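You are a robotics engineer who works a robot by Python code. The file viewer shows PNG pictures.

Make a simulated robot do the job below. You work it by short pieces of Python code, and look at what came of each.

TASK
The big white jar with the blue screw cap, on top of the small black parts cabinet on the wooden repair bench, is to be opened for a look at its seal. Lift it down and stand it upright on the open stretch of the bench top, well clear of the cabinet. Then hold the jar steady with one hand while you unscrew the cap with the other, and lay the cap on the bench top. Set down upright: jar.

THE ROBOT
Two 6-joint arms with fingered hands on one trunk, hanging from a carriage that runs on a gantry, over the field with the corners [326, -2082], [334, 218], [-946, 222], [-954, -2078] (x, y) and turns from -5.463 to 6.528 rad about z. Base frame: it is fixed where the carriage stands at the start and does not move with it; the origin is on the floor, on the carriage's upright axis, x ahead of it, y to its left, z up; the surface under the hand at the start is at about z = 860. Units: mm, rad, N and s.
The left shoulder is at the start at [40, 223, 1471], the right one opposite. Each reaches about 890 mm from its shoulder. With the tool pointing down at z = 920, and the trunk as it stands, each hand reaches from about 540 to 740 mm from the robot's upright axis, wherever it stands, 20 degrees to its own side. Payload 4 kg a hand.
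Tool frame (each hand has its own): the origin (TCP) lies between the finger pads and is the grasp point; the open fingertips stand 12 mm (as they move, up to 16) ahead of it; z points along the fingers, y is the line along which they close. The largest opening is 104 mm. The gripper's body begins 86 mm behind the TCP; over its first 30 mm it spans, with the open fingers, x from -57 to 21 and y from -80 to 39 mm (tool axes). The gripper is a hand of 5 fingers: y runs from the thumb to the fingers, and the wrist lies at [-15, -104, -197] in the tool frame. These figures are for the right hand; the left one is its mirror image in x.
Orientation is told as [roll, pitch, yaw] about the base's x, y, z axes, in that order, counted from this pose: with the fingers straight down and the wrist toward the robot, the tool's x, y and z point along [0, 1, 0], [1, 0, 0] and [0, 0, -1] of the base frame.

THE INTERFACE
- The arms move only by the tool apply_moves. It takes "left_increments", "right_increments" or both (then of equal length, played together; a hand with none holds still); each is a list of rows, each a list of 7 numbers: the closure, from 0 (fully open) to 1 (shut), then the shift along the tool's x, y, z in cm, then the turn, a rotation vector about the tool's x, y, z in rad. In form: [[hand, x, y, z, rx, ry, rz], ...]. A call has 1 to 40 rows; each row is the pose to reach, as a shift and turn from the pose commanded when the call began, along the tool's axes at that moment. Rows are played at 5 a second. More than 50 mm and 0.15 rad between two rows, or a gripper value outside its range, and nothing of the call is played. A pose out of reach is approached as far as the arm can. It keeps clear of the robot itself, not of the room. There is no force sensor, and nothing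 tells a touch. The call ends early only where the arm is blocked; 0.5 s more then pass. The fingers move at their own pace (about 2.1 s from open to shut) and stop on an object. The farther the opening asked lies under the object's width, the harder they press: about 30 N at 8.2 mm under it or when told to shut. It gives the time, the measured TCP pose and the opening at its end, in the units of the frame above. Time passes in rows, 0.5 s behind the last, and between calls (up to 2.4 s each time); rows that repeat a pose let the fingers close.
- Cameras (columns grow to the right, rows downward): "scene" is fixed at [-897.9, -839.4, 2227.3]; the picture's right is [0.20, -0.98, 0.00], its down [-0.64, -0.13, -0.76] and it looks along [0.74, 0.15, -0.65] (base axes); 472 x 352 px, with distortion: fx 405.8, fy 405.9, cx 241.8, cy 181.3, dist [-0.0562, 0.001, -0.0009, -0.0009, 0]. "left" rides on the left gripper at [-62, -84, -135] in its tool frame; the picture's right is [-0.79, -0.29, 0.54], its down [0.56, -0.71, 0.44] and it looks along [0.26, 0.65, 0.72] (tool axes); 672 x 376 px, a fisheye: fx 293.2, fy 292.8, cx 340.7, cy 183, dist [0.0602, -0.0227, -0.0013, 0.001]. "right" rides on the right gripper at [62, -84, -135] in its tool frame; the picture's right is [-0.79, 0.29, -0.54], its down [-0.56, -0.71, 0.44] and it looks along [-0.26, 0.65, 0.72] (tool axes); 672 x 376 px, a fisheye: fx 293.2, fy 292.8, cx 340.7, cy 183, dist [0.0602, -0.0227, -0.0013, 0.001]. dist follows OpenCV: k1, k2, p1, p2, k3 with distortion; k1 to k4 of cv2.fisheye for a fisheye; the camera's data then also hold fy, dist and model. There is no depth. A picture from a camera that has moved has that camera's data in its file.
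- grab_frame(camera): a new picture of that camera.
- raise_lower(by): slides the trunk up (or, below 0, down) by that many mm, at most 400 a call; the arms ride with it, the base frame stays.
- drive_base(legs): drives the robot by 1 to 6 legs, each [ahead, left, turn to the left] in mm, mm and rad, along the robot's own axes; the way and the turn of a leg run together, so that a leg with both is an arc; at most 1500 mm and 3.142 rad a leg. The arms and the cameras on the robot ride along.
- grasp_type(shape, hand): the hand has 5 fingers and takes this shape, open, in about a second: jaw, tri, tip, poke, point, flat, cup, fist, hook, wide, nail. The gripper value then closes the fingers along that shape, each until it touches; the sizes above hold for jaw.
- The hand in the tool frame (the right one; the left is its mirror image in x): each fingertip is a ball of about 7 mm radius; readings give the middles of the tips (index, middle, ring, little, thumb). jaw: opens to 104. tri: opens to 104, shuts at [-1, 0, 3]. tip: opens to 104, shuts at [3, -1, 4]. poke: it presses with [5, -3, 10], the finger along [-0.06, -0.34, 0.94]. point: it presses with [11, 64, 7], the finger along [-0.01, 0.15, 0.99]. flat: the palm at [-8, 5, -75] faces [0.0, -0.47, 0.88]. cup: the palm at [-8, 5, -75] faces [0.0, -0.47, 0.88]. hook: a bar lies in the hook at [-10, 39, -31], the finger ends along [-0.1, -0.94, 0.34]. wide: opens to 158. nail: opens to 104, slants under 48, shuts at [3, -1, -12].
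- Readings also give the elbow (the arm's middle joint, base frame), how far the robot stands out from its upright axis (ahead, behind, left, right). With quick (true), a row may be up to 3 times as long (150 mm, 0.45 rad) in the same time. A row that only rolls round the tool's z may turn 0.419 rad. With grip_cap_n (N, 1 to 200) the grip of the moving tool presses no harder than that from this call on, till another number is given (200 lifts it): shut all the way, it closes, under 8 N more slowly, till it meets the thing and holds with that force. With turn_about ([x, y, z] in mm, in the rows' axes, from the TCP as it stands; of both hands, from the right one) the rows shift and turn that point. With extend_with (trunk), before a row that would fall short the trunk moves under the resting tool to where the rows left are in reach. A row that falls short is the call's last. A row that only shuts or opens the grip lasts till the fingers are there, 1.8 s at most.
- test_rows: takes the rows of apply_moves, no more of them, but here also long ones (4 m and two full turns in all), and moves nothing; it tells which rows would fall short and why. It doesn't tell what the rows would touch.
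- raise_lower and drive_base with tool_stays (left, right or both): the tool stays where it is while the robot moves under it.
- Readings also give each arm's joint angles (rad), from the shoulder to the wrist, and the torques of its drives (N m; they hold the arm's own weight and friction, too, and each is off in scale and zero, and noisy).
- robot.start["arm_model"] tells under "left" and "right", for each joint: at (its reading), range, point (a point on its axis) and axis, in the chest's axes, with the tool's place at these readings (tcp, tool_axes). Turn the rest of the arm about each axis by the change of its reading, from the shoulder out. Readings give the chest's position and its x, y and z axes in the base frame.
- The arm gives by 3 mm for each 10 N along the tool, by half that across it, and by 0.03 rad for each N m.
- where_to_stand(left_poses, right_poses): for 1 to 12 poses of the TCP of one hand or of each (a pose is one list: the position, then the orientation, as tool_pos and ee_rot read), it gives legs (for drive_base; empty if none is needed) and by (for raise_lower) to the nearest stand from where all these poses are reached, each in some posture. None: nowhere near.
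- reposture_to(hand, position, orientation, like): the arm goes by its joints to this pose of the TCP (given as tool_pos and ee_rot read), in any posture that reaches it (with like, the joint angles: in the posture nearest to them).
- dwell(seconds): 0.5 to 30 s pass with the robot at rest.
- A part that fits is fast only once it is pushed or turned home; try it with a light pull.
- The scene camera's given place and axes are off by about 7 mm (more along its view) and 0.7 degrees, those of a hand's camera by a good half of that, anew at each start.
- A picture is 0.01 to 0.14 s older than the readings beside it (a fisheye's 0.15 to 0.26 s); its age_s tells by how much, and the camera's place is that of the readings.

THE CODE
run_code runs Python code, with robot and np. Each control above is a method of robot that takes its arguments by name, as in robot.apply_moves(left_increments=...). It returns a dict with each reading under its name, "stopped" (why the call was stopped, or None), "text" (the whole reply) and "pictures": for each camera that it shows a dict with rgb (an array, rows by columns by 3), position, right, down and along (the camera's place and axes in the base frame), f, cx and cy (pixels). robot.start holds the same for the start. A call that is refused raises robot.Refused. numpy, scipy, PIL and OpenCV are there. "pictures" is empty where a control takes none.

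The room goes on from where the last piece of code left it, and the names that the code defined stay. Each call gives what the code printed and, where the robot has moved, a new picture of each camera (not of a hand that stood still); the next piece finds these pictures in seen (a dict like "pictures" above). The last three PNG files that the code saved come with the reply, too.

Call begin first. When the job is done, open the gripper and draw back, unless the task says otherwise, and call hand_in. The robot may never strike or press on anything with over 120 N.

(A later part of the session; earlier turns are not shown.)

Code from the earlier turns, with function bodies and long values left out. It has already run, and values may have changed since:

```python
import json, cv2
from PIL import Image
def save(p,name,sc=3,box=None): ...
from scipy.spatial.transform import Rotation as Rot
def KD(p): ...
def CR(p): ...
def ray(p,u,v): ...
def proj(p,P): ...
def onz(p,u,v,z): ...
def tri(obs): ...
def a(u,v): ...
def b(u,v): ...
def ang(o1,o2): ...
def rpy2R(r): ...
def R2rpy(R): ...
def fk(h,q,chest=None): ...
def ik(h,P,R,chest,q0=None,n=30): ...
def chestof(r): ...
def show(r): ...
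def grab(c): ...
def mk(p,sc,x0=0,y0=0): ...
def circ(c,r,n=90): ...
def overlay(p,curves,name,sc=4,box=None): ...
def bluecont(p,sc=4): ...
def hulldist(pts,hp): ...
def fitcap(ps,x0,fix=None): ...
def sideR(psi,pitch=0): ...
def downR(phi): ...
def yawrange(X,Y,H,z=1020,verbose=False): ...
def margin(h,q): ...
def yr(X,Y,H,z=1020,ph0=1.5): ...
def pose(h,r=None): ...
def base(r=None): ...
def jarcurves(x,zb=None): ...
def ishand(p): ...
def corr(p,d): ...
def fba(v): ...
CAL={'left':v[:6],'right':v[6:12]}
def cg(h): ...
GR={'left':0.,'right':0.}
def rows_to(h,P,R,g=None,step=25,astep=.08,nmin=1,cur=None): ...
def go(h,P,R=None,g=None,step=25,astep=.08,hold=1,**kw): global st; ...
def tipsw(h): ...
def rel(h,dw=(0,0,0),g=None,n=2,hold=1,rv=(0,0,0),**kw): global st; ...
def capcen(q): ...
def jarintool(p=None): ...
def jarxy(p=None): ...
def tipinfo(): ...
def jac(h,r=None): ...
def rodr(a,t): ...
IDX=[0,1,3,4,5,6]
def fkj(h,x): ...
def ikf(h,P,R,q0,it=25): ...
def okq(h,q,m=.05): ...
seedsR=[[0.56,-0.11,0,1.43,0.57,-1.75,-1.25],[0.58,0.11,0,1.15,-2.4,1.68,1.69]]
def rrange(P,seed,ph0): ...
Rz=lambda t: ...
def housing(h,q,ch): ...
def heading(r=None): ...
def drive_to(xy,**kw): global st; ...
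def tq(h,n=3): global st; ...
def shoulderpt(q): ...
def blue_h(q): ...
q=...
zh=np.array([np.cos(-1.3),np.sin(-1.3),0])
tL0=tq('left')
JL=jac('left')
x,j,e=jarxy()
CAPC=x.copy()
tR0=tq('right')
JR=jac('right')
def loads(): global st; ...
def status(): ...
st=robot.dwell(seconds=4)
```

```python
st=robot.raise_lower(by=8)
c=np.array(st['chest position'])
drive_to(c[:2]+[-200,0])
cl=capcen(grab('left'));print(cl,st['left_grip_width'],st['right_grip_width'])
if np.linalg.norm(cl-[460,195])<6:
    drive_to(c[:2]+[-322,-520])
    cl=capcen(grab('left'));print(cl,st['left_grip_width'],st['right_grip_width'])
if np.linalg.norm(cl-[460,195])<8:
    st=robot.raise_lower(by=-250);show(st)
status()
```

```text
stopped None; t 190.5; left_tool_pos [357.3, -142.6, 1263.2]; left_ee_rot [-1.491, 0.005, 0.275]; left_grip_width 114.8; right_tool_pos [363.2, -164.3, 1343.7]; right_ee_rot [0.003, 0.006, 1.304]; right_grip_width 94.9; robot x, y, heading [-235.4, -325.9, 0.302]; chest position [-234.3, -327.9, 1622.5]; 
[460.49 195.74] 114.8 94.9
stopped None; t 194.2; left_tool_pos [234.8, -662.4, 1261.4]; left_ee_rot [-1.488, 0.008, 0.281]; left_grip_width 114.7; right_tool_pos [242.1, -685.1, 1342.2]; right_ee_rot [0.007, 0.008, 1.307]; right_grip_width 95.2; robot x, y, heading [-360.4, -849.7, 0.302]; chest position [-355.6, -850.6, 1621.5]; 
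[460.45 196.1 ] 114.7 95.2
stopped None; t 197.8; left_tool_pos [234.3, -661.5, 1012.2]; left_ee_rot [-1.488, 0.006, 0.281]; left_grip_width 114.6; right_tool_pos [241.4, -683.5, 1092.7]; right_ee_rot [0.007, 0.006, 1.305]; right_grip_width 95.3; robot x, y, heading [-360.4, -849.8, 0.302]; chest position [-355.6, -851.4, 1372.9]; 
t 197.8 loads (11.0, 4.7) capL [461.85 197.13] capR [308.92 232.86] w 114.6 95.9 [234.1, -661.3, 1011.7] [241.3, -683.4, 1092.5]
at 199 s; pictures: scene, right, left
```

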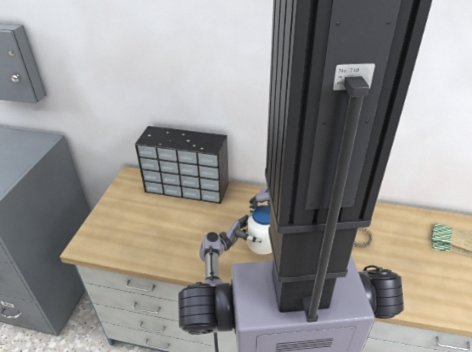

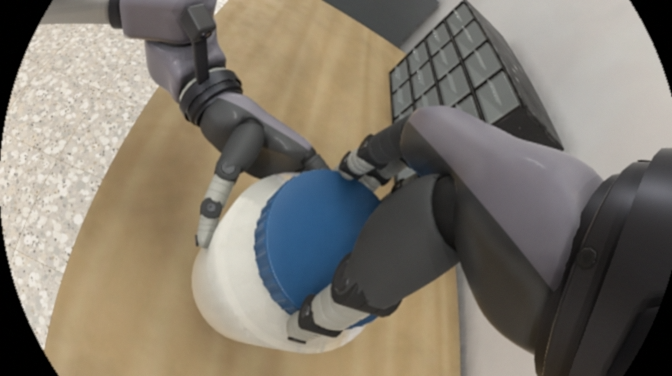

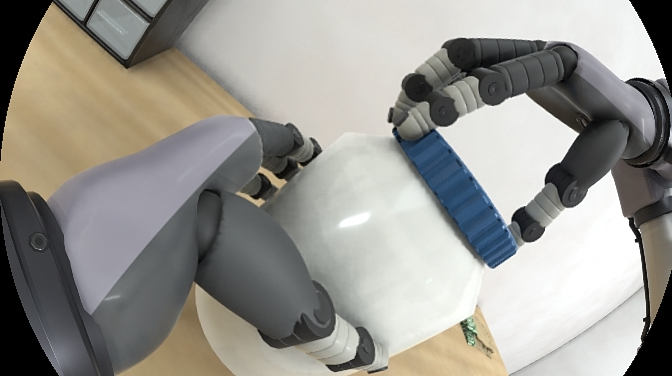

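```python
st=robot.raise_lower(by=-52);print(loads(),st['left_tool_pos'],st['right_tool_pos'])
for i in range(9):
    st=robot.raise_lower(by=-4);l=loads();print(l,st['left_tool_pos'],st['right_tool_pos'],st['chest position'],st['stopped'])
    if sum(l)<2.5: break
```

```text
(11.4, 4.5) [235.7, -662.4, 960.3] [242.4, -684.7, 1040.9]
(10.6, 5.4) [236.3, -661.8, 955.7] [241.5, -684.9, 1036.2] [-355.8, -851.0, 1315.7] None
(10.9, 5.5) [234.8, -660.8, 952.3] [240.8, -684.8, 1032.3] [-356.4, -851.8, 1312.8] None
(10.4, 5.3) [236.2, -662.0, 948.6] [240.9, -684.3, 1029.3] [-355.3, -850.6, 1308.5] None
(6.1, 1.4) [235.9, -661.2, 947.7] [239.8, -684.2, 1027.9] [-355.8, -851.4, 1305.9] None
(0.5, -1.7) [236.4, -661.1, 945.0] [241.0, -682.9, 1026.2] [-354.9, -851.2, 1302.5] None
at 210 s; pictures: scene, right, left
```

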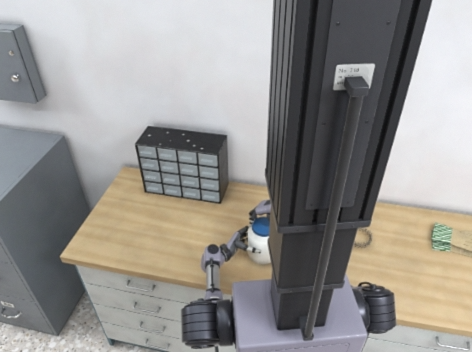

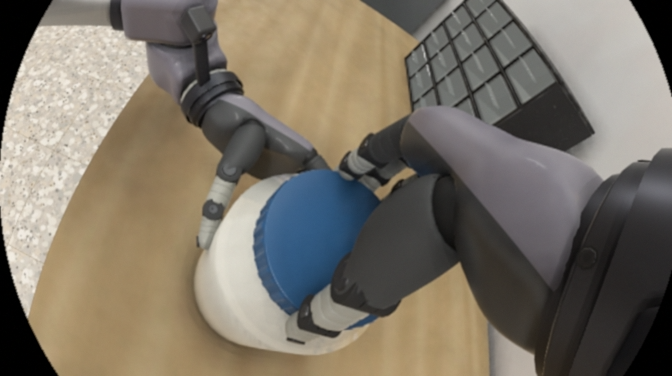

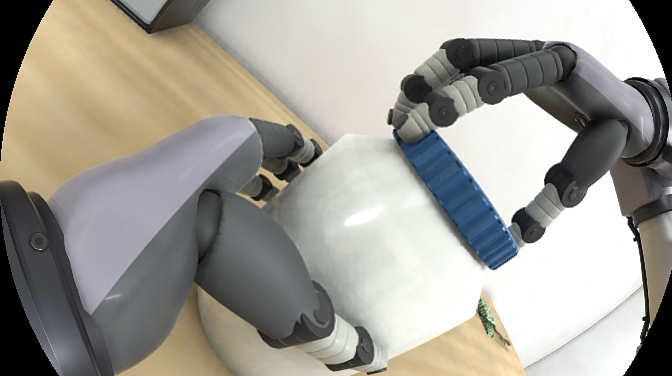

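```python
rel('right',g=.2,n=1,hold=2)
rel('right',[0,0,60],n=3)
rel('left',g=0,n=1,hold=3)
rel('left',-70*zh+[0,0,8],n=4)
st=robot.dwell(seconds=2)
p1=cg('left');x,e=fitcap([p1],[241,-683,1027,48.7,16.85],fix=[3,4]);print(x,e);JAR=x
overlay(p1,jarcurves(x,860),'a.png',2);overlay(cg('right'),jarcurves(x,860),'b.png',2)
```

```text
right None at [242.8, -684.7, 1022.1] [0.003, 0.004, 1.309] w 125.8 tq [19.22, -2.52, -0.1, 6.61, 1.13, -0.61, -0.04] 
right None at [242.7, -683.1, 1081.4] [0.003, 0.004, 1.309] w 125.8 tq [18.68, -2.23, -0.14, 6.45, 1.13, -0.63, -0.01] 
left None at [236.2, -661.3, 941.3] [-1.491, 0.007, 0.28] w 158.0 tq [15.74, 0.0, -1.3, 7.16, 0.85, 0.21, -0.16] 
left None at [217.5, -594.2, 947.3] [-1.491, 0.008, 0.281] w 158.0 tq [15.94, 2.02, -1.45, 6.82, 0.87, 0.23, -0.2] 
[ 242.35 -683.5  1027.14   48.7    16.85] 0.315888616730706
at 220 s; pictures: scene, right, left, a.png, b.png
```

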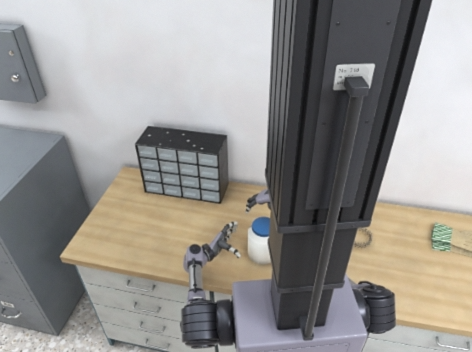

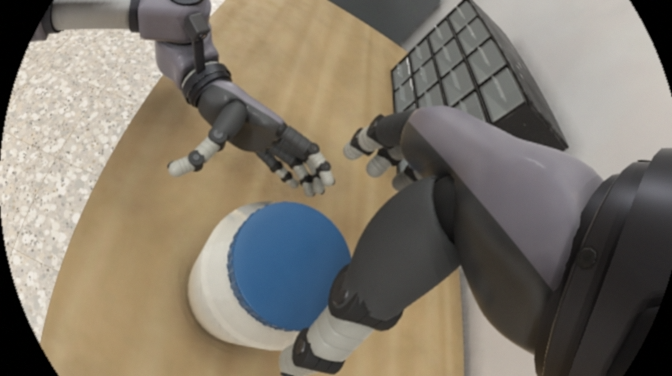

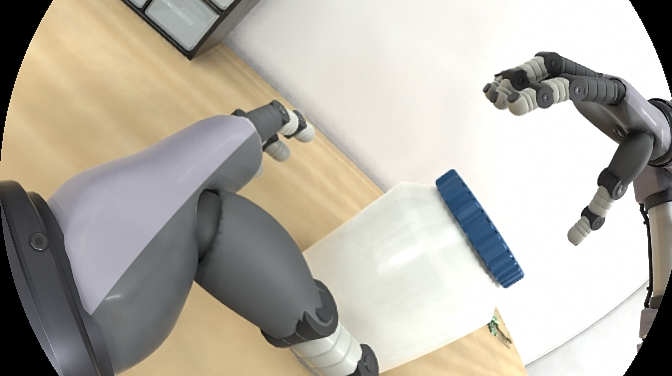

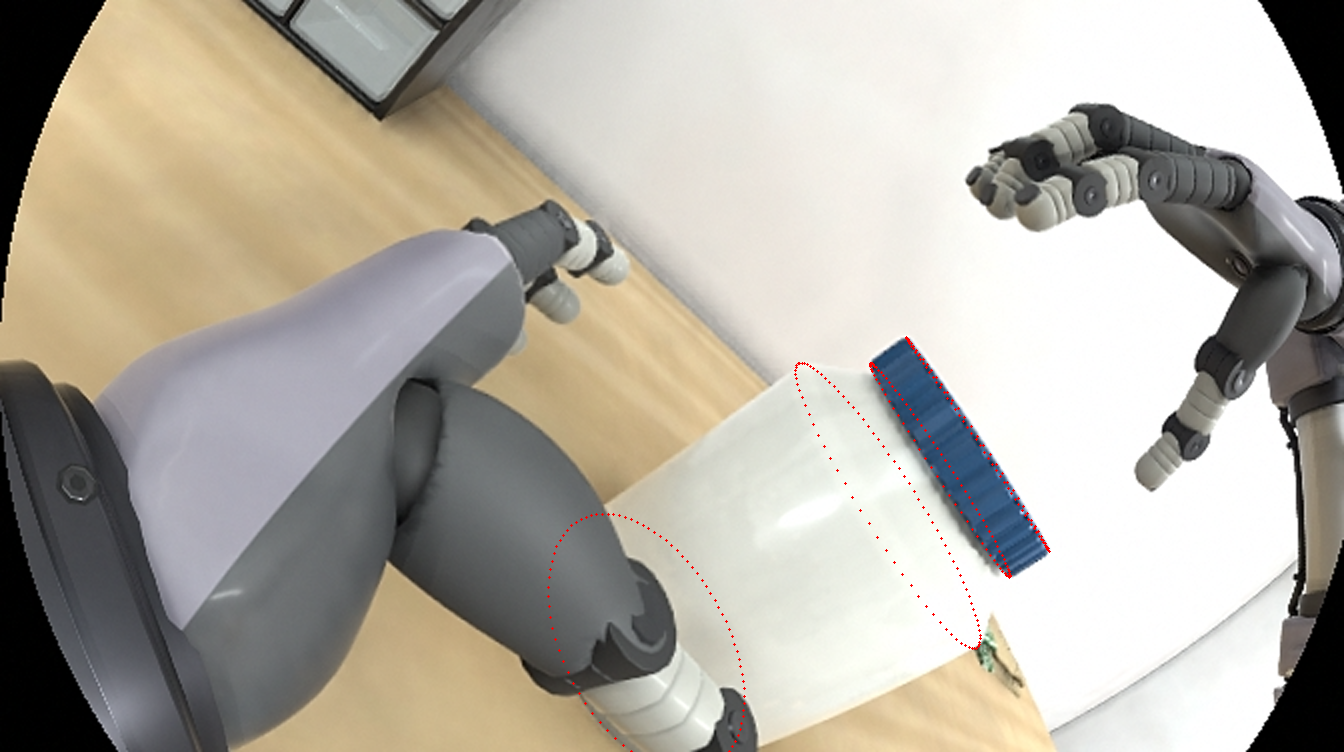

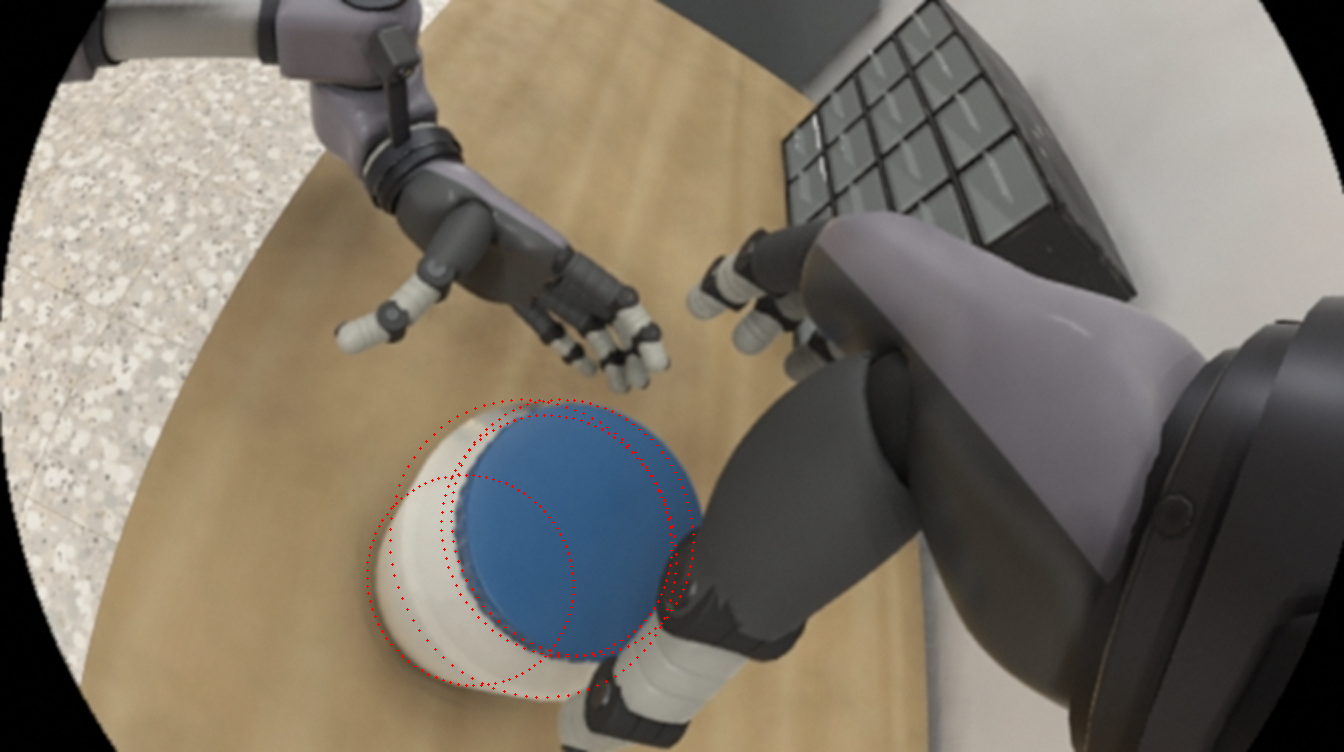

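```python
print(st['left_joint angles'],st['right_joint angles'])
sL=[0.3,-0.12,0,1.05,1.56,-0.9,-0.3]
def rrange2(P,seed,ph0=1.5):
    q=ikf('right',P,downR(ph0),seed)
    if not okq('right',q): return None
    lim=[]
    for sg in(-1,1):
        qq=q;ph=ph0
        while abs(ph)<5:
            q2=ikf('right',P,downR(ph+sg*.05),qq,8)
            if not okq('right',q2,.06) or np.abs(q2-qq).max()>.15 or q2[3]<.45: break
            qq=q2;ph+=sg*.05
        lim.append(round(ph,2))
    return lim
out=[]
for H in (1300,1340,1380,1410,1440,1470):
  for X in (500,520,540,560,580,600,620):
    for Y in (-20,-40,-60):
      Ls=[(psi,round(float(q[1]),2),round(float(q[3]),2)) for psi in (-1.5,-1.6,-1.7) if okq('left',(q:=ikf('left',np.array([X,Y+15,943.-H]),sideR(psi,.07),sL))) and q[3]>.6]
      if not Ls: continue
      l=rrange2(np.array([X,Y,1023.-H]),seedsR[1])
      if l: out.append((round(l[1]-l[0],2),H,X,Y,l,Ls))
for o in sorted(out,reverse=True)[:14]: print(o)
print([o for o in out if o[1:4]==(1300,620,-20)])
```

```text
[0.415, 0.086, 0.0, 1.281, 1.482, -0.99, 0.155] [0.887, -0.115, 0.0, 1.264, -2.709, 1.728, 2.375]
(1.8, 1440, 540, -60, [0.75, 2.55], [(-1.5, -0.13, 1.03), (-1.6, -0.1, 0.93), (-1.7, -0.08, 0.77)])
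(1.75, 1470, 520, -40, [0.8, 2.55], [(-1.5, -0.07, 0.92), (-1.6, -0.06, 0.79)])
(1.75, 1470, 520, -60, [0.75, 2.5], [(-1.5, -0.11, 0.9), (-1.6, -0.09, 0.77)])
(1.7, 1470, 540, -60, [0.7, 2.4], [(-1.5, -0.1, 0.74)])
(1.7, 1440, 540, -40, [0.8, 2.5], [(-1.5, -0.09, 1.05), (-1.6, -0.07, 0.94), (-1.7, -0.05, 0.79)])
(1.65, 1410, 560, -60, [0.75, 2.4], [(-1.5, -0.14, 1.13), (-1.6, -0.12, 1.03), (-1.7, -0.09, 0.89)])
(1.6, 1470, 520, -20, [0.9, 2.5], [(-1.5, -0.04, 0.94), (-1.6, -0.02, 0.81)])
(1.55, 1470, 540, -40, [0.8, 2.35], [(-1.5, -0.07, 0.77)])
(1.55, 1440, 540, -20, [0.9, 2.45], [(-1.5, -0.05, 1.07), (-1.6, -0.03, 0.96), (-1.7, -0.02, 0.8)])
(1.55, 1410, 560, -40, [0.8, 2.35], [(-1.5, -0.11, 1.15), (-1.6, -0.08, 1.04), (-1.7, -0.06, 0.91)])
(1.5, 1470, 500, -20, [0.9, 2.4], [(-1.5, -0.04, 1.05), (-1.6, -0.03, 0.95), (-1.7, -0.01, 0.81)])
(1.5, 1470, 500, -40, [0.8, 2.3], [(-1.5, -0.08, 1.04), (-1.6, -0.06, 0.94), (-1.7, -0.05, 0.8)])
(1.5, 1440, 560, -60, [0.75, 2.25], [(-1.5, -0.12, 0.91), (-1.6, -0.09, 0.76)])
(1.5, 1380, 580, -60, [0.75, 2.25], [(-1.5, -0.16, 1.19), (-1.6, -0.13, 1.1), (-1.7, -0.1, 0.97)])
[(1.05, 1300, 620, -20, [0.85, 1.9], [(-1.5, -0.12, 1.37), (-1.6, -0.08, 1.28), (-1.7, -0.05, 1.16)])]
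at 220 s; pictures: none, as the robot has not moved
```

```python
tgt=JAR[:2]-(Rz(heading())@[535,-40,0])[:2];c=np.array(st['chest position']);print(tgt,c)
mid=(tgt+c[:2])/2
drive_to(mid,tool_stays='both')
st=robot.raise_lower(by=70,tool_stays='both');show(st)
drive_to(tgt,tool_stays='both')
st=robot.raise_lower(by=float(1440-st['chest position'][2]),tool_stays='both');show(st)
print(st['left_joint angles'],st['right_joint angles'])
print(*jarxy())
```

```text
[-280.03 -805.74] [-355.2 -850.2 1301.8]
stopped None; t 221.9; left_tool_pos [218.2, -595.2, 948.9]; left_ee_rot [-1.491, 0.007, 0.281]; left_grip_width 158.0; right_tool_pos [241.8, -685.1, 1080.6]; right_ee_rot [0.003, 0.006, 1.309]; right_grip_width 125.8; robot x, y, heading [-316.1, -828.0, 0.302]; chest position [-318.0, -828.5, 1303.4]; 
stopped None; t 223.7; left_tool_pos [218.5, -595.0, 949.2]; left_ee_rot [-1.49, 0.005, 0.281]; left_grip_width 158.0; right_tool_pos [242.1, -684.7, 1080.6]; right_ee_rot [0.003, 0.006, 1.309]; right_grip_width 125.8; robot x, y, heading [-316.0, -827.9, 0.302]; chest position [-317.7, -829.1, 1368.9]; 
stopped None; t 225.7; left_tool_pos [218.1, -595.0, 947.6]; left_ee_rot [-1.491, 0.007, 0.282]; left_grip_width 158.0; right_tool_pos [242.1, -685.1, 1080.6]; right_ee_rot [0.003, 0.006, 1.309]; right_grip_width 125.8; robot x, y, heading [-280.2, -810.6, 0.3]; chest position [-280.0, -805.6, 1369.8]; 
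stopped None; t 227.4; left_tool_pos [218.5, -595.5, 947.0]; left_ee_rot [-1.491, 0.007, 0.282]; left_grip_width 158.0; right_tool_pos [243.1, -684.1, 1081.0]; right_ee_rot [0.003, 0.006, 1.309]; right_grip_width 125.8; robot x, y, heading [-280.2, -810.6, 0.3]; chest position [-278.4, -805.7, 1438.5]; 
[0.276, 0.066, 0.0, 1.037, 1.726, -0.984, -0.305] [0.449, -0.087, 0.0, 1.574, -2.698, 1.637, 2.279]
[ 244.7  -685.27 1027.6 ] [-7.46  0.18 93.22] 0.33
at 227 s; pictures: scene
```

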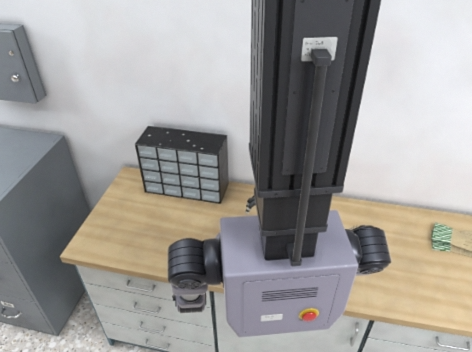

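```python
x,j,e=jarxy();JAR[:3]=[243.5,-684.5,1027.3]
RL=sideR(-1.29,.07);zh=np.array([np.cos(-1.29),np.sin(-1.29),0]);yh=RL[:,1]
PL=np.r_[JAR[:2],943]-9*yh-12*zh
go('left',PL-30*zh+[0,0,2],RL,g=0,step=15)
x,j,e=jarxy();print(x,j,e)
rel('left',(j[2]-12)*zh+(j[1]-9)*yh+[0,0,943-pose('left')[0][2]],n=4);print(*jarxy())
tL0=tq('left');JL=jac('left')
for g in (.12,.24,.4):
    rel('left',g=g,n=2,hold=1);tipinfo()
for i in range(3):
    rel('left',g=1,n=1,hold=6);tipinfo()
x,j,e=jarxy()
rows=rows_to('right',np.r_[x[:2],1023],downR(1.17),step=50,astep=.15);P0,R0_=pose('right')
for ph in np.arange(1.25,2.85,.1):
    rows.append([GR['right'],*(R0_.T@(np.r_[x[:2],1023]-P0)/10),*Rot.from_matrix(R0_.T@downR(ph)).as_rotvec()])
print(len(rows),robot.test_rows(right_increments=[[float(v) for v in w] for w in rows])['text'])
```

```text
left stopped None at [ 223.3 -646.   945.2] err [0.09 0.64 0.2 ] ang 0.004 w 158.0 q [0.241, -0.028, 0.0, 1.077, 1.658, -0.941, -0.318]
[ 243.52 -686.34 1028.39] [-3.21  8.19 44.26] 0.44
left None at [230.3, -676.9, 942.5] [-1.498, -0.002, 0.282] w 158.0 tq [12.67, -0.68, -1.49, 6.35, 1.01, -0.29, -0.13] 
[ 243.83 -684.28 1026.64] [-0.77 10.94 10.83] 0.56
left None at [232.2, -674.8, 944.7] [-1.496, -0.001, 0.285] w 139.1 tq [10.64, -3.08, -1.4, 6.14, 0.99, -1.3, -0.22] 
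   t 233.3 jar [ 244.57 -683.76 1027.45] in tool [-0.89  9.35 12.05] tips [[-12.7, 77.0, -8.0], [9.9, 77.0, -8.4], [32.4, 74.8, -9.3], [57.4, 65.9, -26.9], [0.1, -72.6, -7.0]] 
   dist [70.56 70.67 68.84 68.66 84.13] ang [16.51 16.82 18.06 34.55 13.08]
left None at [230.9, -676.4, 944.5] [-1.495, -0.004, 0.277] w 135.0 tq [11.12, -2.9, -1.26, 5.88, 0.85, -0.54, -0.21] 
   t 236.0 jar [ 243.38 -684.06 1026.73] in tool [-0.78  9.91 10.75] tips [[-12.8, 75.7, -8.4], [9.9, 75.7, -6.2], [32.6, 74.0, -10.1], [57.7, 65.0, -25.0], [-0.1, -58.2, 1.6]] 
   dist [68.52 67.94 67.4  65.68 68.72] ang [16.23 14.45 18.02 32.98  7.65]
left None at [230.8, -676.2, 944.5] [-1.497, -0.002, 0.279] w 134.4 tq [11.97, -2.54, -1.39, 5.53, 0.93, -0.54, -0.24] 
   t 236.7 jar [ 242.89 -683.97 1026.64] in tool [-0.78  9.48 10.77] tips [[-12.8, 75.7, -8.4], [9.9, 75.7, -6.2], [32.6, 74.0, -10.1], [57.7, 65.0, -25.0], [-0.1, -58.2, 1.6]] 
   dist [68.93 68.36 67.81 66.04 68.3 ] ang [16.15 14.37 17.93 32.79  7.71]
left None at [231.0, -676.2, 944.6] [-1.497, -0.002, 0.279] w 134.1 tq [11.61, -2.84, -1.33, 5.49, 0.94, -0.58, -0.26] 
   t 238.5 jar [ 242.97 -684.03 1026.63] in tool [-0.78  9.35 10.79] tips [[-12.8, 75.7, -8.4], [9.9, 75.7, -6.2], [32.6, 74.0, -10.1], [57.7, 65.0, -25.0], [0.3, -58.2, 1.1]] 
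   dist [69.07 68.49 67.94 66.16 68.24] ang [16.13 14.36 17.91 32.75  8.16]
left None at [231.2, -673.8, 944.6] [-1.497, -0.004, 0.283] w 134.0 tq [10.9, -3.47, -1.52, 5.61, 0.83, -0.8, -0.26] 
   t 240.0 jar [ 243.69 -685.7  1028.48] in tool [-1.07  8.67 14.88] tips [[-13.0, 74.2, -7.3], [9.9, 73.5, -5.5], [32.9, 73.3, -8.7], [57.7, 65.0, -25.0], [0.3, -58.2, 1.1]] 
   dist [69.18 67.96 68.8  69.02 68.27] ang [18.7  17.45 20.04 35.29 11.64]
left None at [231.2, -673.8, 944.6] [-1.495, -0.004, 0.283] w 133.9 tq [11.17, -3.12, -1.24, 5.41, 0.89, -0.87, -0.3] 
   t 241.5 jar [ 243.53 -685.79 1028.43] in tool [-1.1   8.5  14.91] tips [[-13.0, 74.2, -7.3], [9.9, 73.5, -5.5], [32.9, 73.3, -8.7], [57.7, 65.0, -25.0], [0.3, -58.2, 1.1]] 
   dist [69.36 68.13 68.97 69.18 68.11] ang [18.68 17.43 20.02 35.24 11.7 ]
18 every row is in reach
right fingertips at the last pose, as now bent (base frame): [[173.0, -670.0, 1025.0], [182.0, -650.0, 1024.0], [190.0, -630.0, 1028.0], [204.0, -609.0, 1046.0], [308.0, -713.0, 1025.0]]
at 242 s; pictures: scene, left
```

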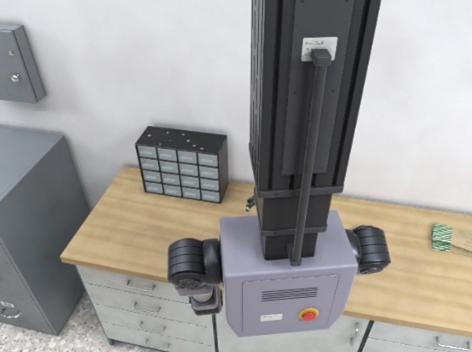

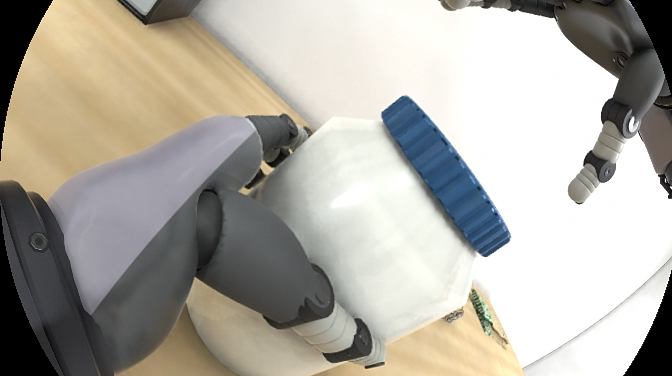

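```python
CAPC=np.array([243.3,-685.3,1027.6]);PH0=1.17
go('right',[CAPC[0],CAPC[1],1050],downR(PH0),g=.24,step=20)
go('right',[CAPC[0],CAPC[1],CAPC[2]-4.5],downR(PH0),step=10)
tR0=tq('right',2)
rel('right',g=.38,n=1,hold=2)
for i in range(2):
    rel('right',g=1,n=1,hold=6);print(st['t'],st['right_fingertips'],tipsw('right')[:,2])
def wrench(h,t0):
    J=jac(h)[IDX];d=(np.array(st[h+'_joint torques'])-t0)[IDX]
    return np.linalg.solve(J.T@J+1e-4*np.eye(6),J.T@d)
tL1=tq('left',2);tR1=tq('right',2)
im0=grab('left');ir0=grab('right')
def turn(dph,n,dz=0,hold=1,**kw):
    global st
    rows=[[1.,0,0,-dz/10*k/n,0,0,-dph*k/n] for k in range(1,n+1)];rows+=[rows[-1]]*hold
    st=robot.apply_moves(right_increments=rows,**kw)
    print('turn',st['stopped'],'SHORT' if 'out of reach' in st['text'] else '',st['right_tool_pos'],st['right_ee_rot'],'w',st['right_grip_width'],'L',st['left_tool_pos'],st['left_ee_rot'],st['left_grip_width'])
for i in range(4):
    turn(.08,2);print('   L wrench',wrench('left',tL1),'R wrench',wrench('right',tR1))
im1=grab('left')
Image.fromarray(np.vstack([cv2.resize(q['rgb'][60:376,180:560],None,fx=2.5,fy=2.5,interpolation=cv2.INTER_CUBIC) for q in (im0,im1)])).save('a.png')
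```

```text
right stopped None at [ 242.2 -684.5 1049. ] err [-1.1  0.8 -1. ] ang 0.001 w 120.3 q [0.367, -0.099, 0.0, 1.593, -2.765, 1.515, 2.354]
right stopped None at [ 244.9 -686.4 1022.7] err [ 1.6 -1.1 -0.4] ang 0.001 w 120.3 q [0.346, -0.089, 0.0, 1.539, -2.751, 1.445, 2.325]
right None at [244.7, -685.8, 1025.5] [-0.001, -0.002, 1.171] w 119.3 tq [12.57, -1.78, -0.07, 6.04, 0.55, -0.09, -0.01] 
right None at [243.4, -687.9, 1024.6] [-0.001, -0.002, 1.171] w 96.9 tq [11.89, -2.82, -0.28, 5.32, 0.66, -0.92, -0.01] 
249.1 [[11.1, 55.0, 4.0], [-10.2, 54.6, 4.5], [-31.5, 53.8, 1.5], [-54.4, 52.5, -16.2], [-1.0, -53.3, 3.2]] [1020.7  1020.22 1023.24 1040.96 1021.29]
right None at [243.6, -688.0, 1024.6] [0.0, -0.003, 1.176] w 96.9 tq [12.02, -3.15, -0.12, 5.17, 0.73, -0.82, 0.06] 
251.0 [[11.1, 55.0, 4.0], [-10.4, 54.1, 4.4], [-31.5, 53.8, 1.5], [-54.4, 52.5, -16.2], [0.4, -53.4, 3.0]] [1020.77 1020.36 1023.26 1040.96 1021.44]
turn None  [245.1, -687.5, 1025.4] [0.001, -0.005, 1.229] w 96.2 L [231.5, -673.6, 944.6] [-1.496, -0.002, 0.285] 133.9
   L wrench [ 1.8   0.45 -0.97 -0.15 -0.11 -0.22] R wrench [-4.84 -0.43  0.01 -0.22 -0.55  0.18]
turn None  [244.6, -689.0, 1025.1] [0.009, -0.003, 1.305] w 96.1 L [231.7, -674.2, 944.2] [-1.496, -0.002, 0.301] 133.7
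   L wrench [-3.52  0.7   2.29  0.44  0.45  0.17] R wrench [ 1.92 -2.15 -1.86  0.31 -0.    0.81]
turn None  [243.7, -686.8, 1025.4] [0.003, -0.006, 1.379] w 95.8 L [231.9, -674.2, 944.2] [-1.498, -0.002, 0.302] 133.7
   L wrench [-0.79  2.08  0.01 -0.02  0.05 -0.68] R wrench [ 2.83 -1.01 -1.68 -0.1   0.05  0.99]
turn None  [242.5, -688.3, 1023.8] [0.002, -0.003, 1.457] w 95.0 L [232.8, -673.6, 945.0] [-1.495, -0.002, 0.308] 134.1
   L wrench [ 0.96  1.12 -2.58 -0.49 -0.4  -1.31] R wrench [ 4.04  0.83  0.38 -0.02  0.2   1.26]
at 257 s; pictures: scene, right, a.png
```

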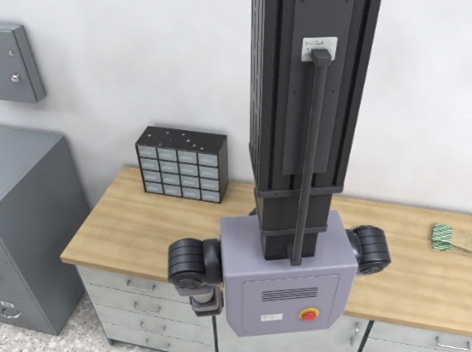

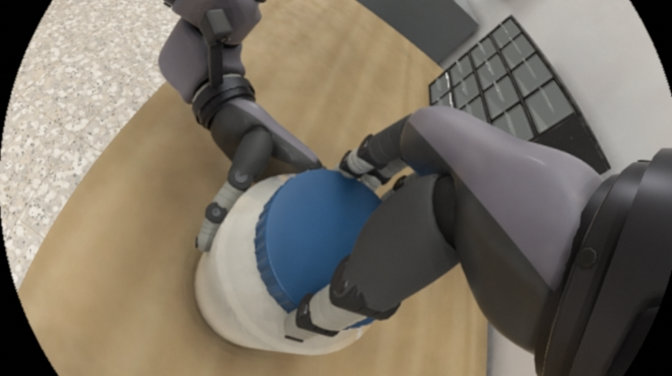

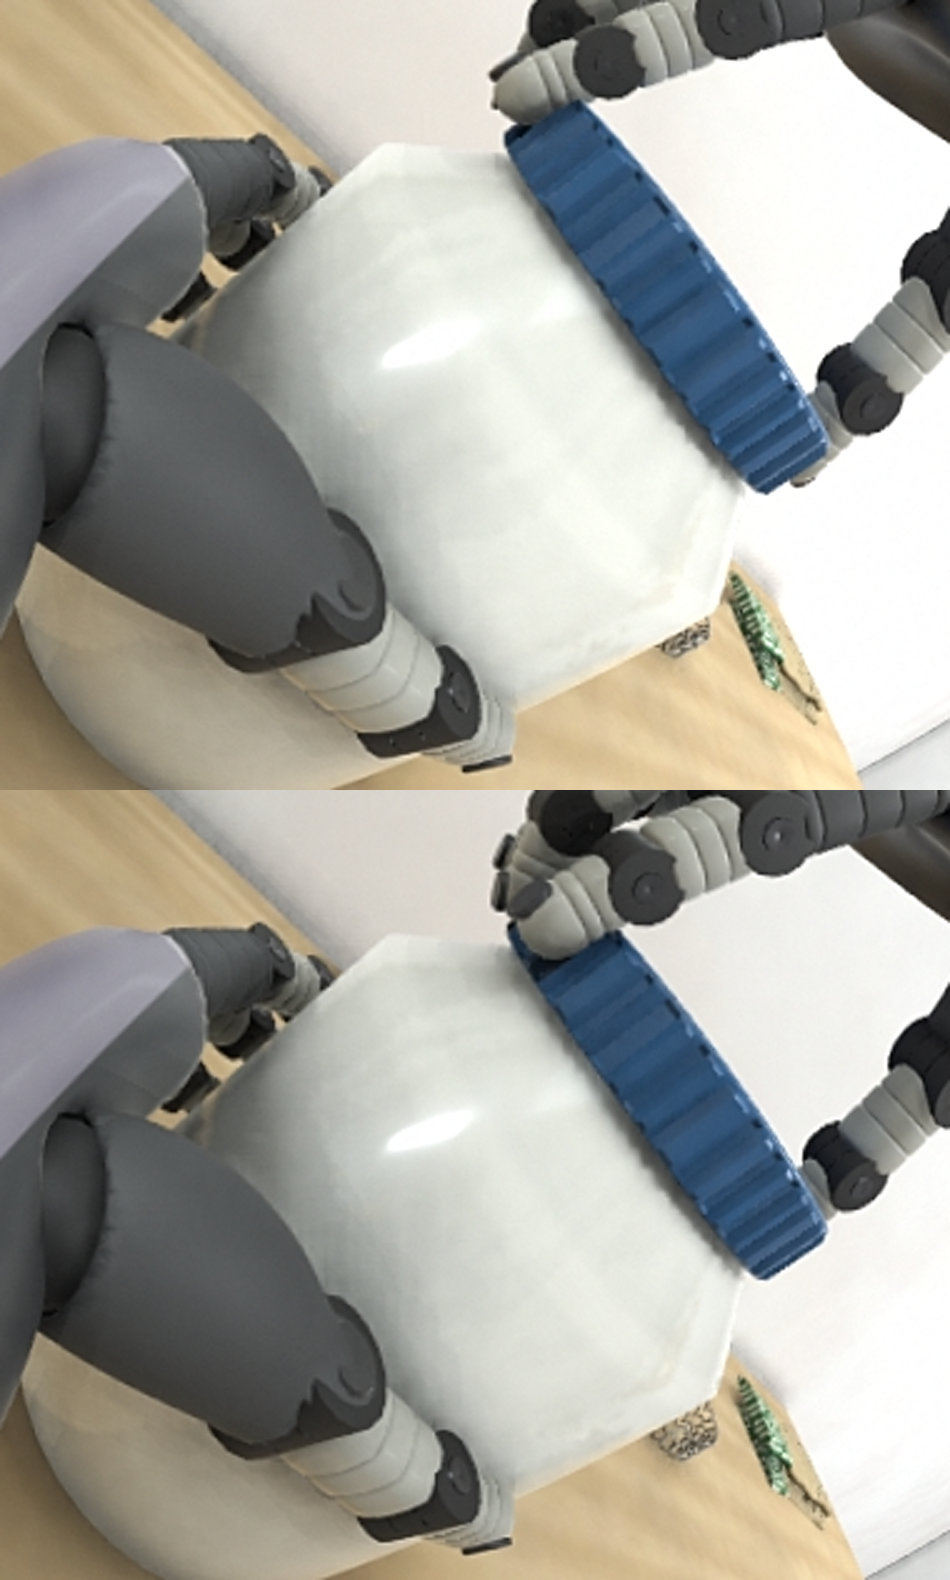

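```python
CAM0=corr(im0,CAL['left'])
def unwrap(q,R,z0,z1,c=None,a0=50,a1=200,da=.25,dz=.25):
    c=CAPC if c is None else c
    A,Z=np.meshgrid(np.radians(np.arange(a0,a1,da)),np.arange(z1,z0,-dz))
    P=np.c_[c[0]+R*np.cos(A.ravel()),c[1]+R*np.sin(A.ravel()),Z.ravel()];uv=proj(CAM0,P).astype(np.float32)
    return cv2.remap(q['rgb'],uv[:,0].reshape(A.shape),uv[:,1].reshape(A.shape),cv2.INTER_CUBIC)
def enh(u,k=6):
    g=u.astype(np.float32).mean(2);g=cv2.GaussianBlur(g,(0,0),1.5)-cv2.GaussianBlur(g,(0,0),18);return np.repeat(np.clip(128+k*g,0,255).astype(np.uint8)[...,None],3,2)
def strip(q): return np.vstack([np.clip(unwrap(q,48.7,1005,1033).astype(float)*1.7,0,255).astype(np.uint8),enh(unwrap(q,65,950,988,dz=.4),25)])
frames=[im0,im1]
for i in range(4):
    turn(.07,2);print('   L wrench',wrench('left',tL1),'R wrench',wrench('right',tR1));frames.append(grab('left'))
Image.fromarray(np.vstack([strip(q) for q in frames])).save('a.png')
```

```text
turn None  [243.8, -688.3, 1024.5] [0.002, -0.004, 1.524] w 95.1 L [233.0, -673.3, 945.0] [-1.495, -0.002, 0.309] 133.7
   L wrench [-0.47  0.89 -2.16 -0.55 -0.55 -1.27] R wrench [ 5.86  2.25  1.11 -0.2   0.54  1.43]
turn None  [243.7, -688.5, 1024.2] [0.002, -0.003, 1.596] w 94.3 L [233.1, -673.2, 945.0] [-1.495, -0.002, 0.311] 133.6
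   L wrench [-3.04  0.1   0.85  0.01  0.05 -0.85] R wrench [ 9.07  5.08  0.25 -0.36  1.22  1.83]
turn None  [243.8, -688.6, 1024.7] [0.0, -0.002, 1.672] w 95.9 L [233.2, -673.1, 945.0] [-1.495, -0.002, 0.311] 133.6
   L wrench [-0.22  0.44 -2.64 -0.55 -0.59 -1.39] R wrench [ 9.57  4.87  0.45 -0.42  1.29  1.69]
turn None  [243.5, -689.0, 1025.5] [-0.001, -0.003, 1.752] w 95.9 L [232.5, -673.5, 943.7] [-1.495, -0.002, 0.309] 133.5
   L wrench [ 0.34  0.29 -3.25 -0.64 -0.78 -1.31] R wrench [ 9.54  6.84  0.42 -0.56  1.58  1.68]
at 262 s; pictures: scene, right, a.png
```

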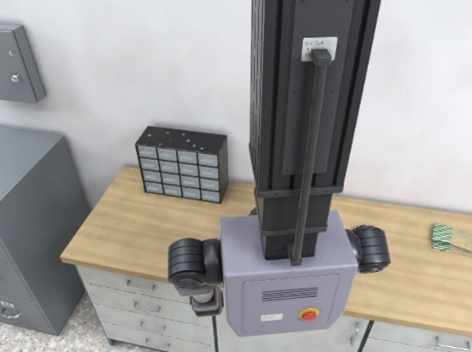

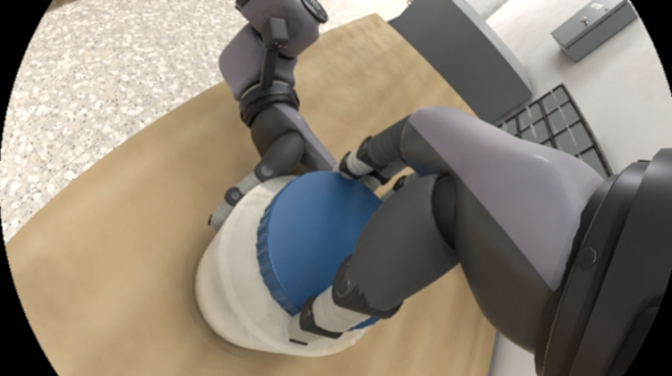

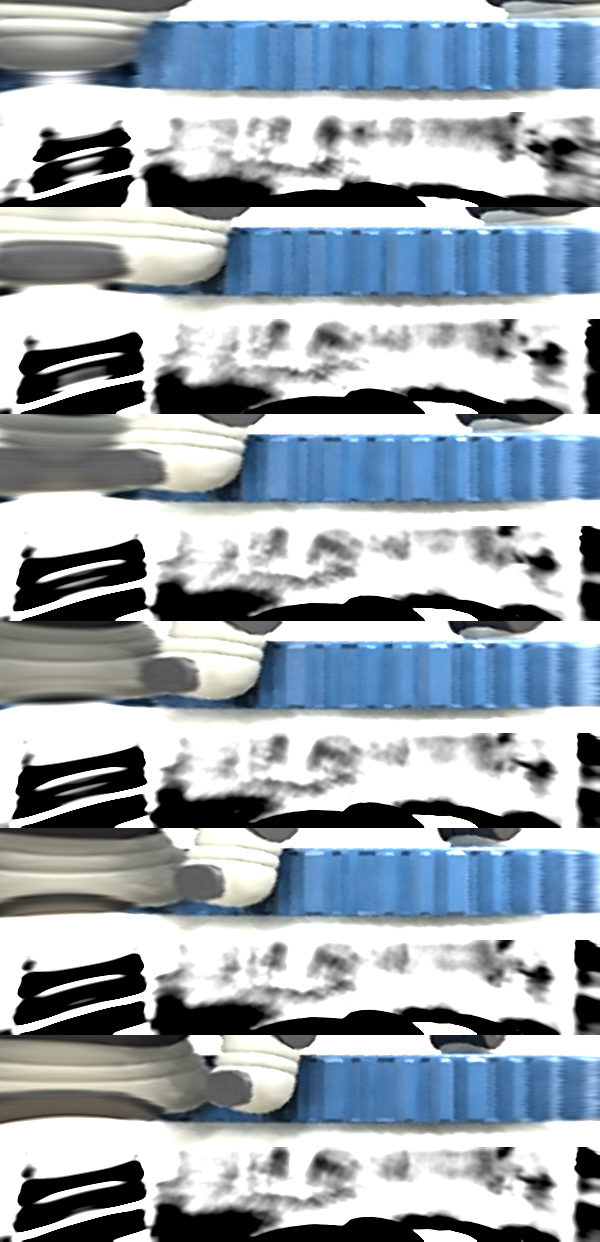

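```python
def enh2(q,box=(270,110,490,340),k=14,sc=3):
    im=q['rgb'][box[1]:box[3],box[0]:box[2]].astype(np.float32);g=im.mean(2);m=(g>150).astype(np.float32);m=cv2.erode(m,np.ones((5,5)))
    lo=cv2.GaussianBlur(g*m,(0,0),7)/np.maximum(cv2.GaussianBlur(m,(0,0),7),1e-3)
    o=np.clip(128+k*(cv2.GaussianBlur(g,(0,0),.8)-lo)*m,0,255).astype(np.uint8);return cv2.resize(o,None,fx=sc,fy=sc,interpolation=cv2.INTER_CUBIC)
Image.fromarray(np.vstack([np.hstack([enh2(frames[0]),enh2(frames[1])]),np.hstack([enh2(frames[3]),enh2(frames[5])])])).save('a.png')
```

```text
at 262 s; pictures: a.png
```

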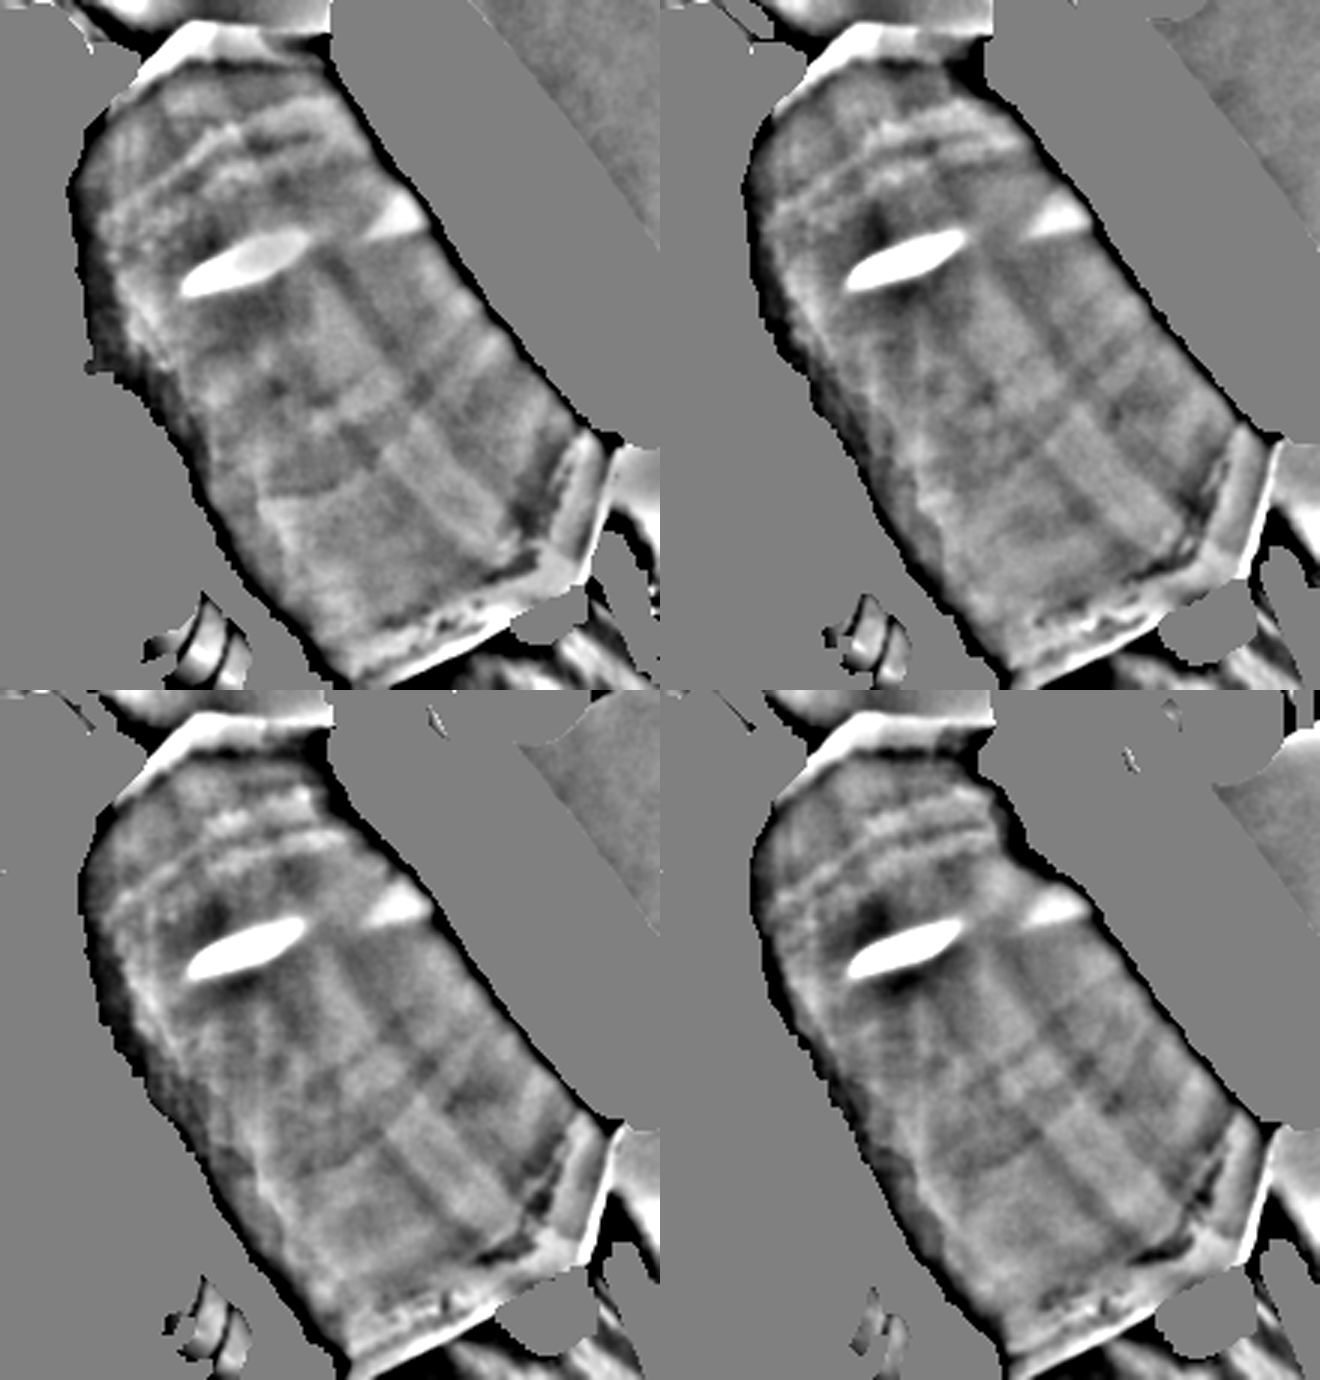

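```python
for i in range(6):
    turn(.15,3);print('   L wrench',wrench('left',tL1),'R wrench',wrench('right',tR1));frames.append(grab('left'))
print(st['left_fingertips'],st['right_fingertips'])
Image.fromarray(np.vstack([strip(q) for q in frames[5:]])).save('a.png')
save(frames[-1],'b.png',3,(250,0,672,376))
```

```text
turn None  [243.5, -689.4, 1025.6] [0.002, -0.005, 1.917] w 95.9 L [231.9, -673.9, 943.2] [-1.495, 0.0, 0.299] 133.5
   L wrench [ 0.96 -1.36 -3.94 -0.7  -0.8  -1.12] R wrench [12.65 10.14 -0.26 -0.81  1.72  1.36]
turn None  [244.8, -690.6, 1023.5] [0.005, -0.005, 2.063] w 95.3 L [231.8, -673.7, 943.2] [-1.495, -0.001, 0.297] 133.5
   L wrench [ 3.5  -2.28 -4.76 -0.8  -0.89 -1.16] R wrench [ 8.87  9.49 -0.41 -0.83  1.42  1.25]
turn None  [243.6, -690.7, 1024.7] [0.003, -0.004, 2.212] w 95.6 L [231.8, -673.6, 943.2] [-1.495, -0.001, 0.297] 133.2
   L wrench [-4.67 -3.74  4.54  0.72  0.75  0.53] R wrench [13.08 11.82 -1.21 -1.3   2.6   1.92]
turn None  [245.1, -691.2, 1025.3] [0.007, -0.003, 2.361] w 95.6 L [231.7, -673.5, 943.1] [-1.493, -0.001, 0.297] 133.2
   L wrench [ 2.74 -2.64 -3.29 -0.56 -0.53 -0.93] R wrench [11.92 13.8  -0.71 -1.31  2.42  1.68]
turn None  [244.7, -690.4, 1025.8] [0.006, -0.001, 2.508] w 96.1 L [231.6, -673.4, 943.2] [-1.494, -0.003, 0.295] 133.2
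   L wrench [ 2.48 -2.76 -2.86 -0.53 -0.56 -0.84] R wrench [17.06 16.33 -1.81 -1.52  3.61  2.03]
turn None  [245.1, -690.7, 1025.8] [0.0, -0.003, 2.659] w 95.9 L [232.4, -672.1, 945.3] [-1.494, -0.003, 0.293] 133.3
   L wrench [ 1.51 -3.58 -1.3  -0.23 -0.17 -0.56] R wrench [14.44 16.8  -1.06 -1.58  3.37  1.86]
[[-12.9, 74.4, -7.5], [9.9, 75.4, -5.4], [32.2, 72.7, -8.2], [57.7, 65.0, -25.0], [-0.1, -56.2, 2.3]] [[9.7, 53.0, 5.3], [-9.7, 53.1, 4.9], [-31.5, 53.8, 1.5], [-54.4, 52.5, -16.2], [0.1, -53.1, 2.2]]
at 270 s; pictures: scene, right, a.png, b.png
```

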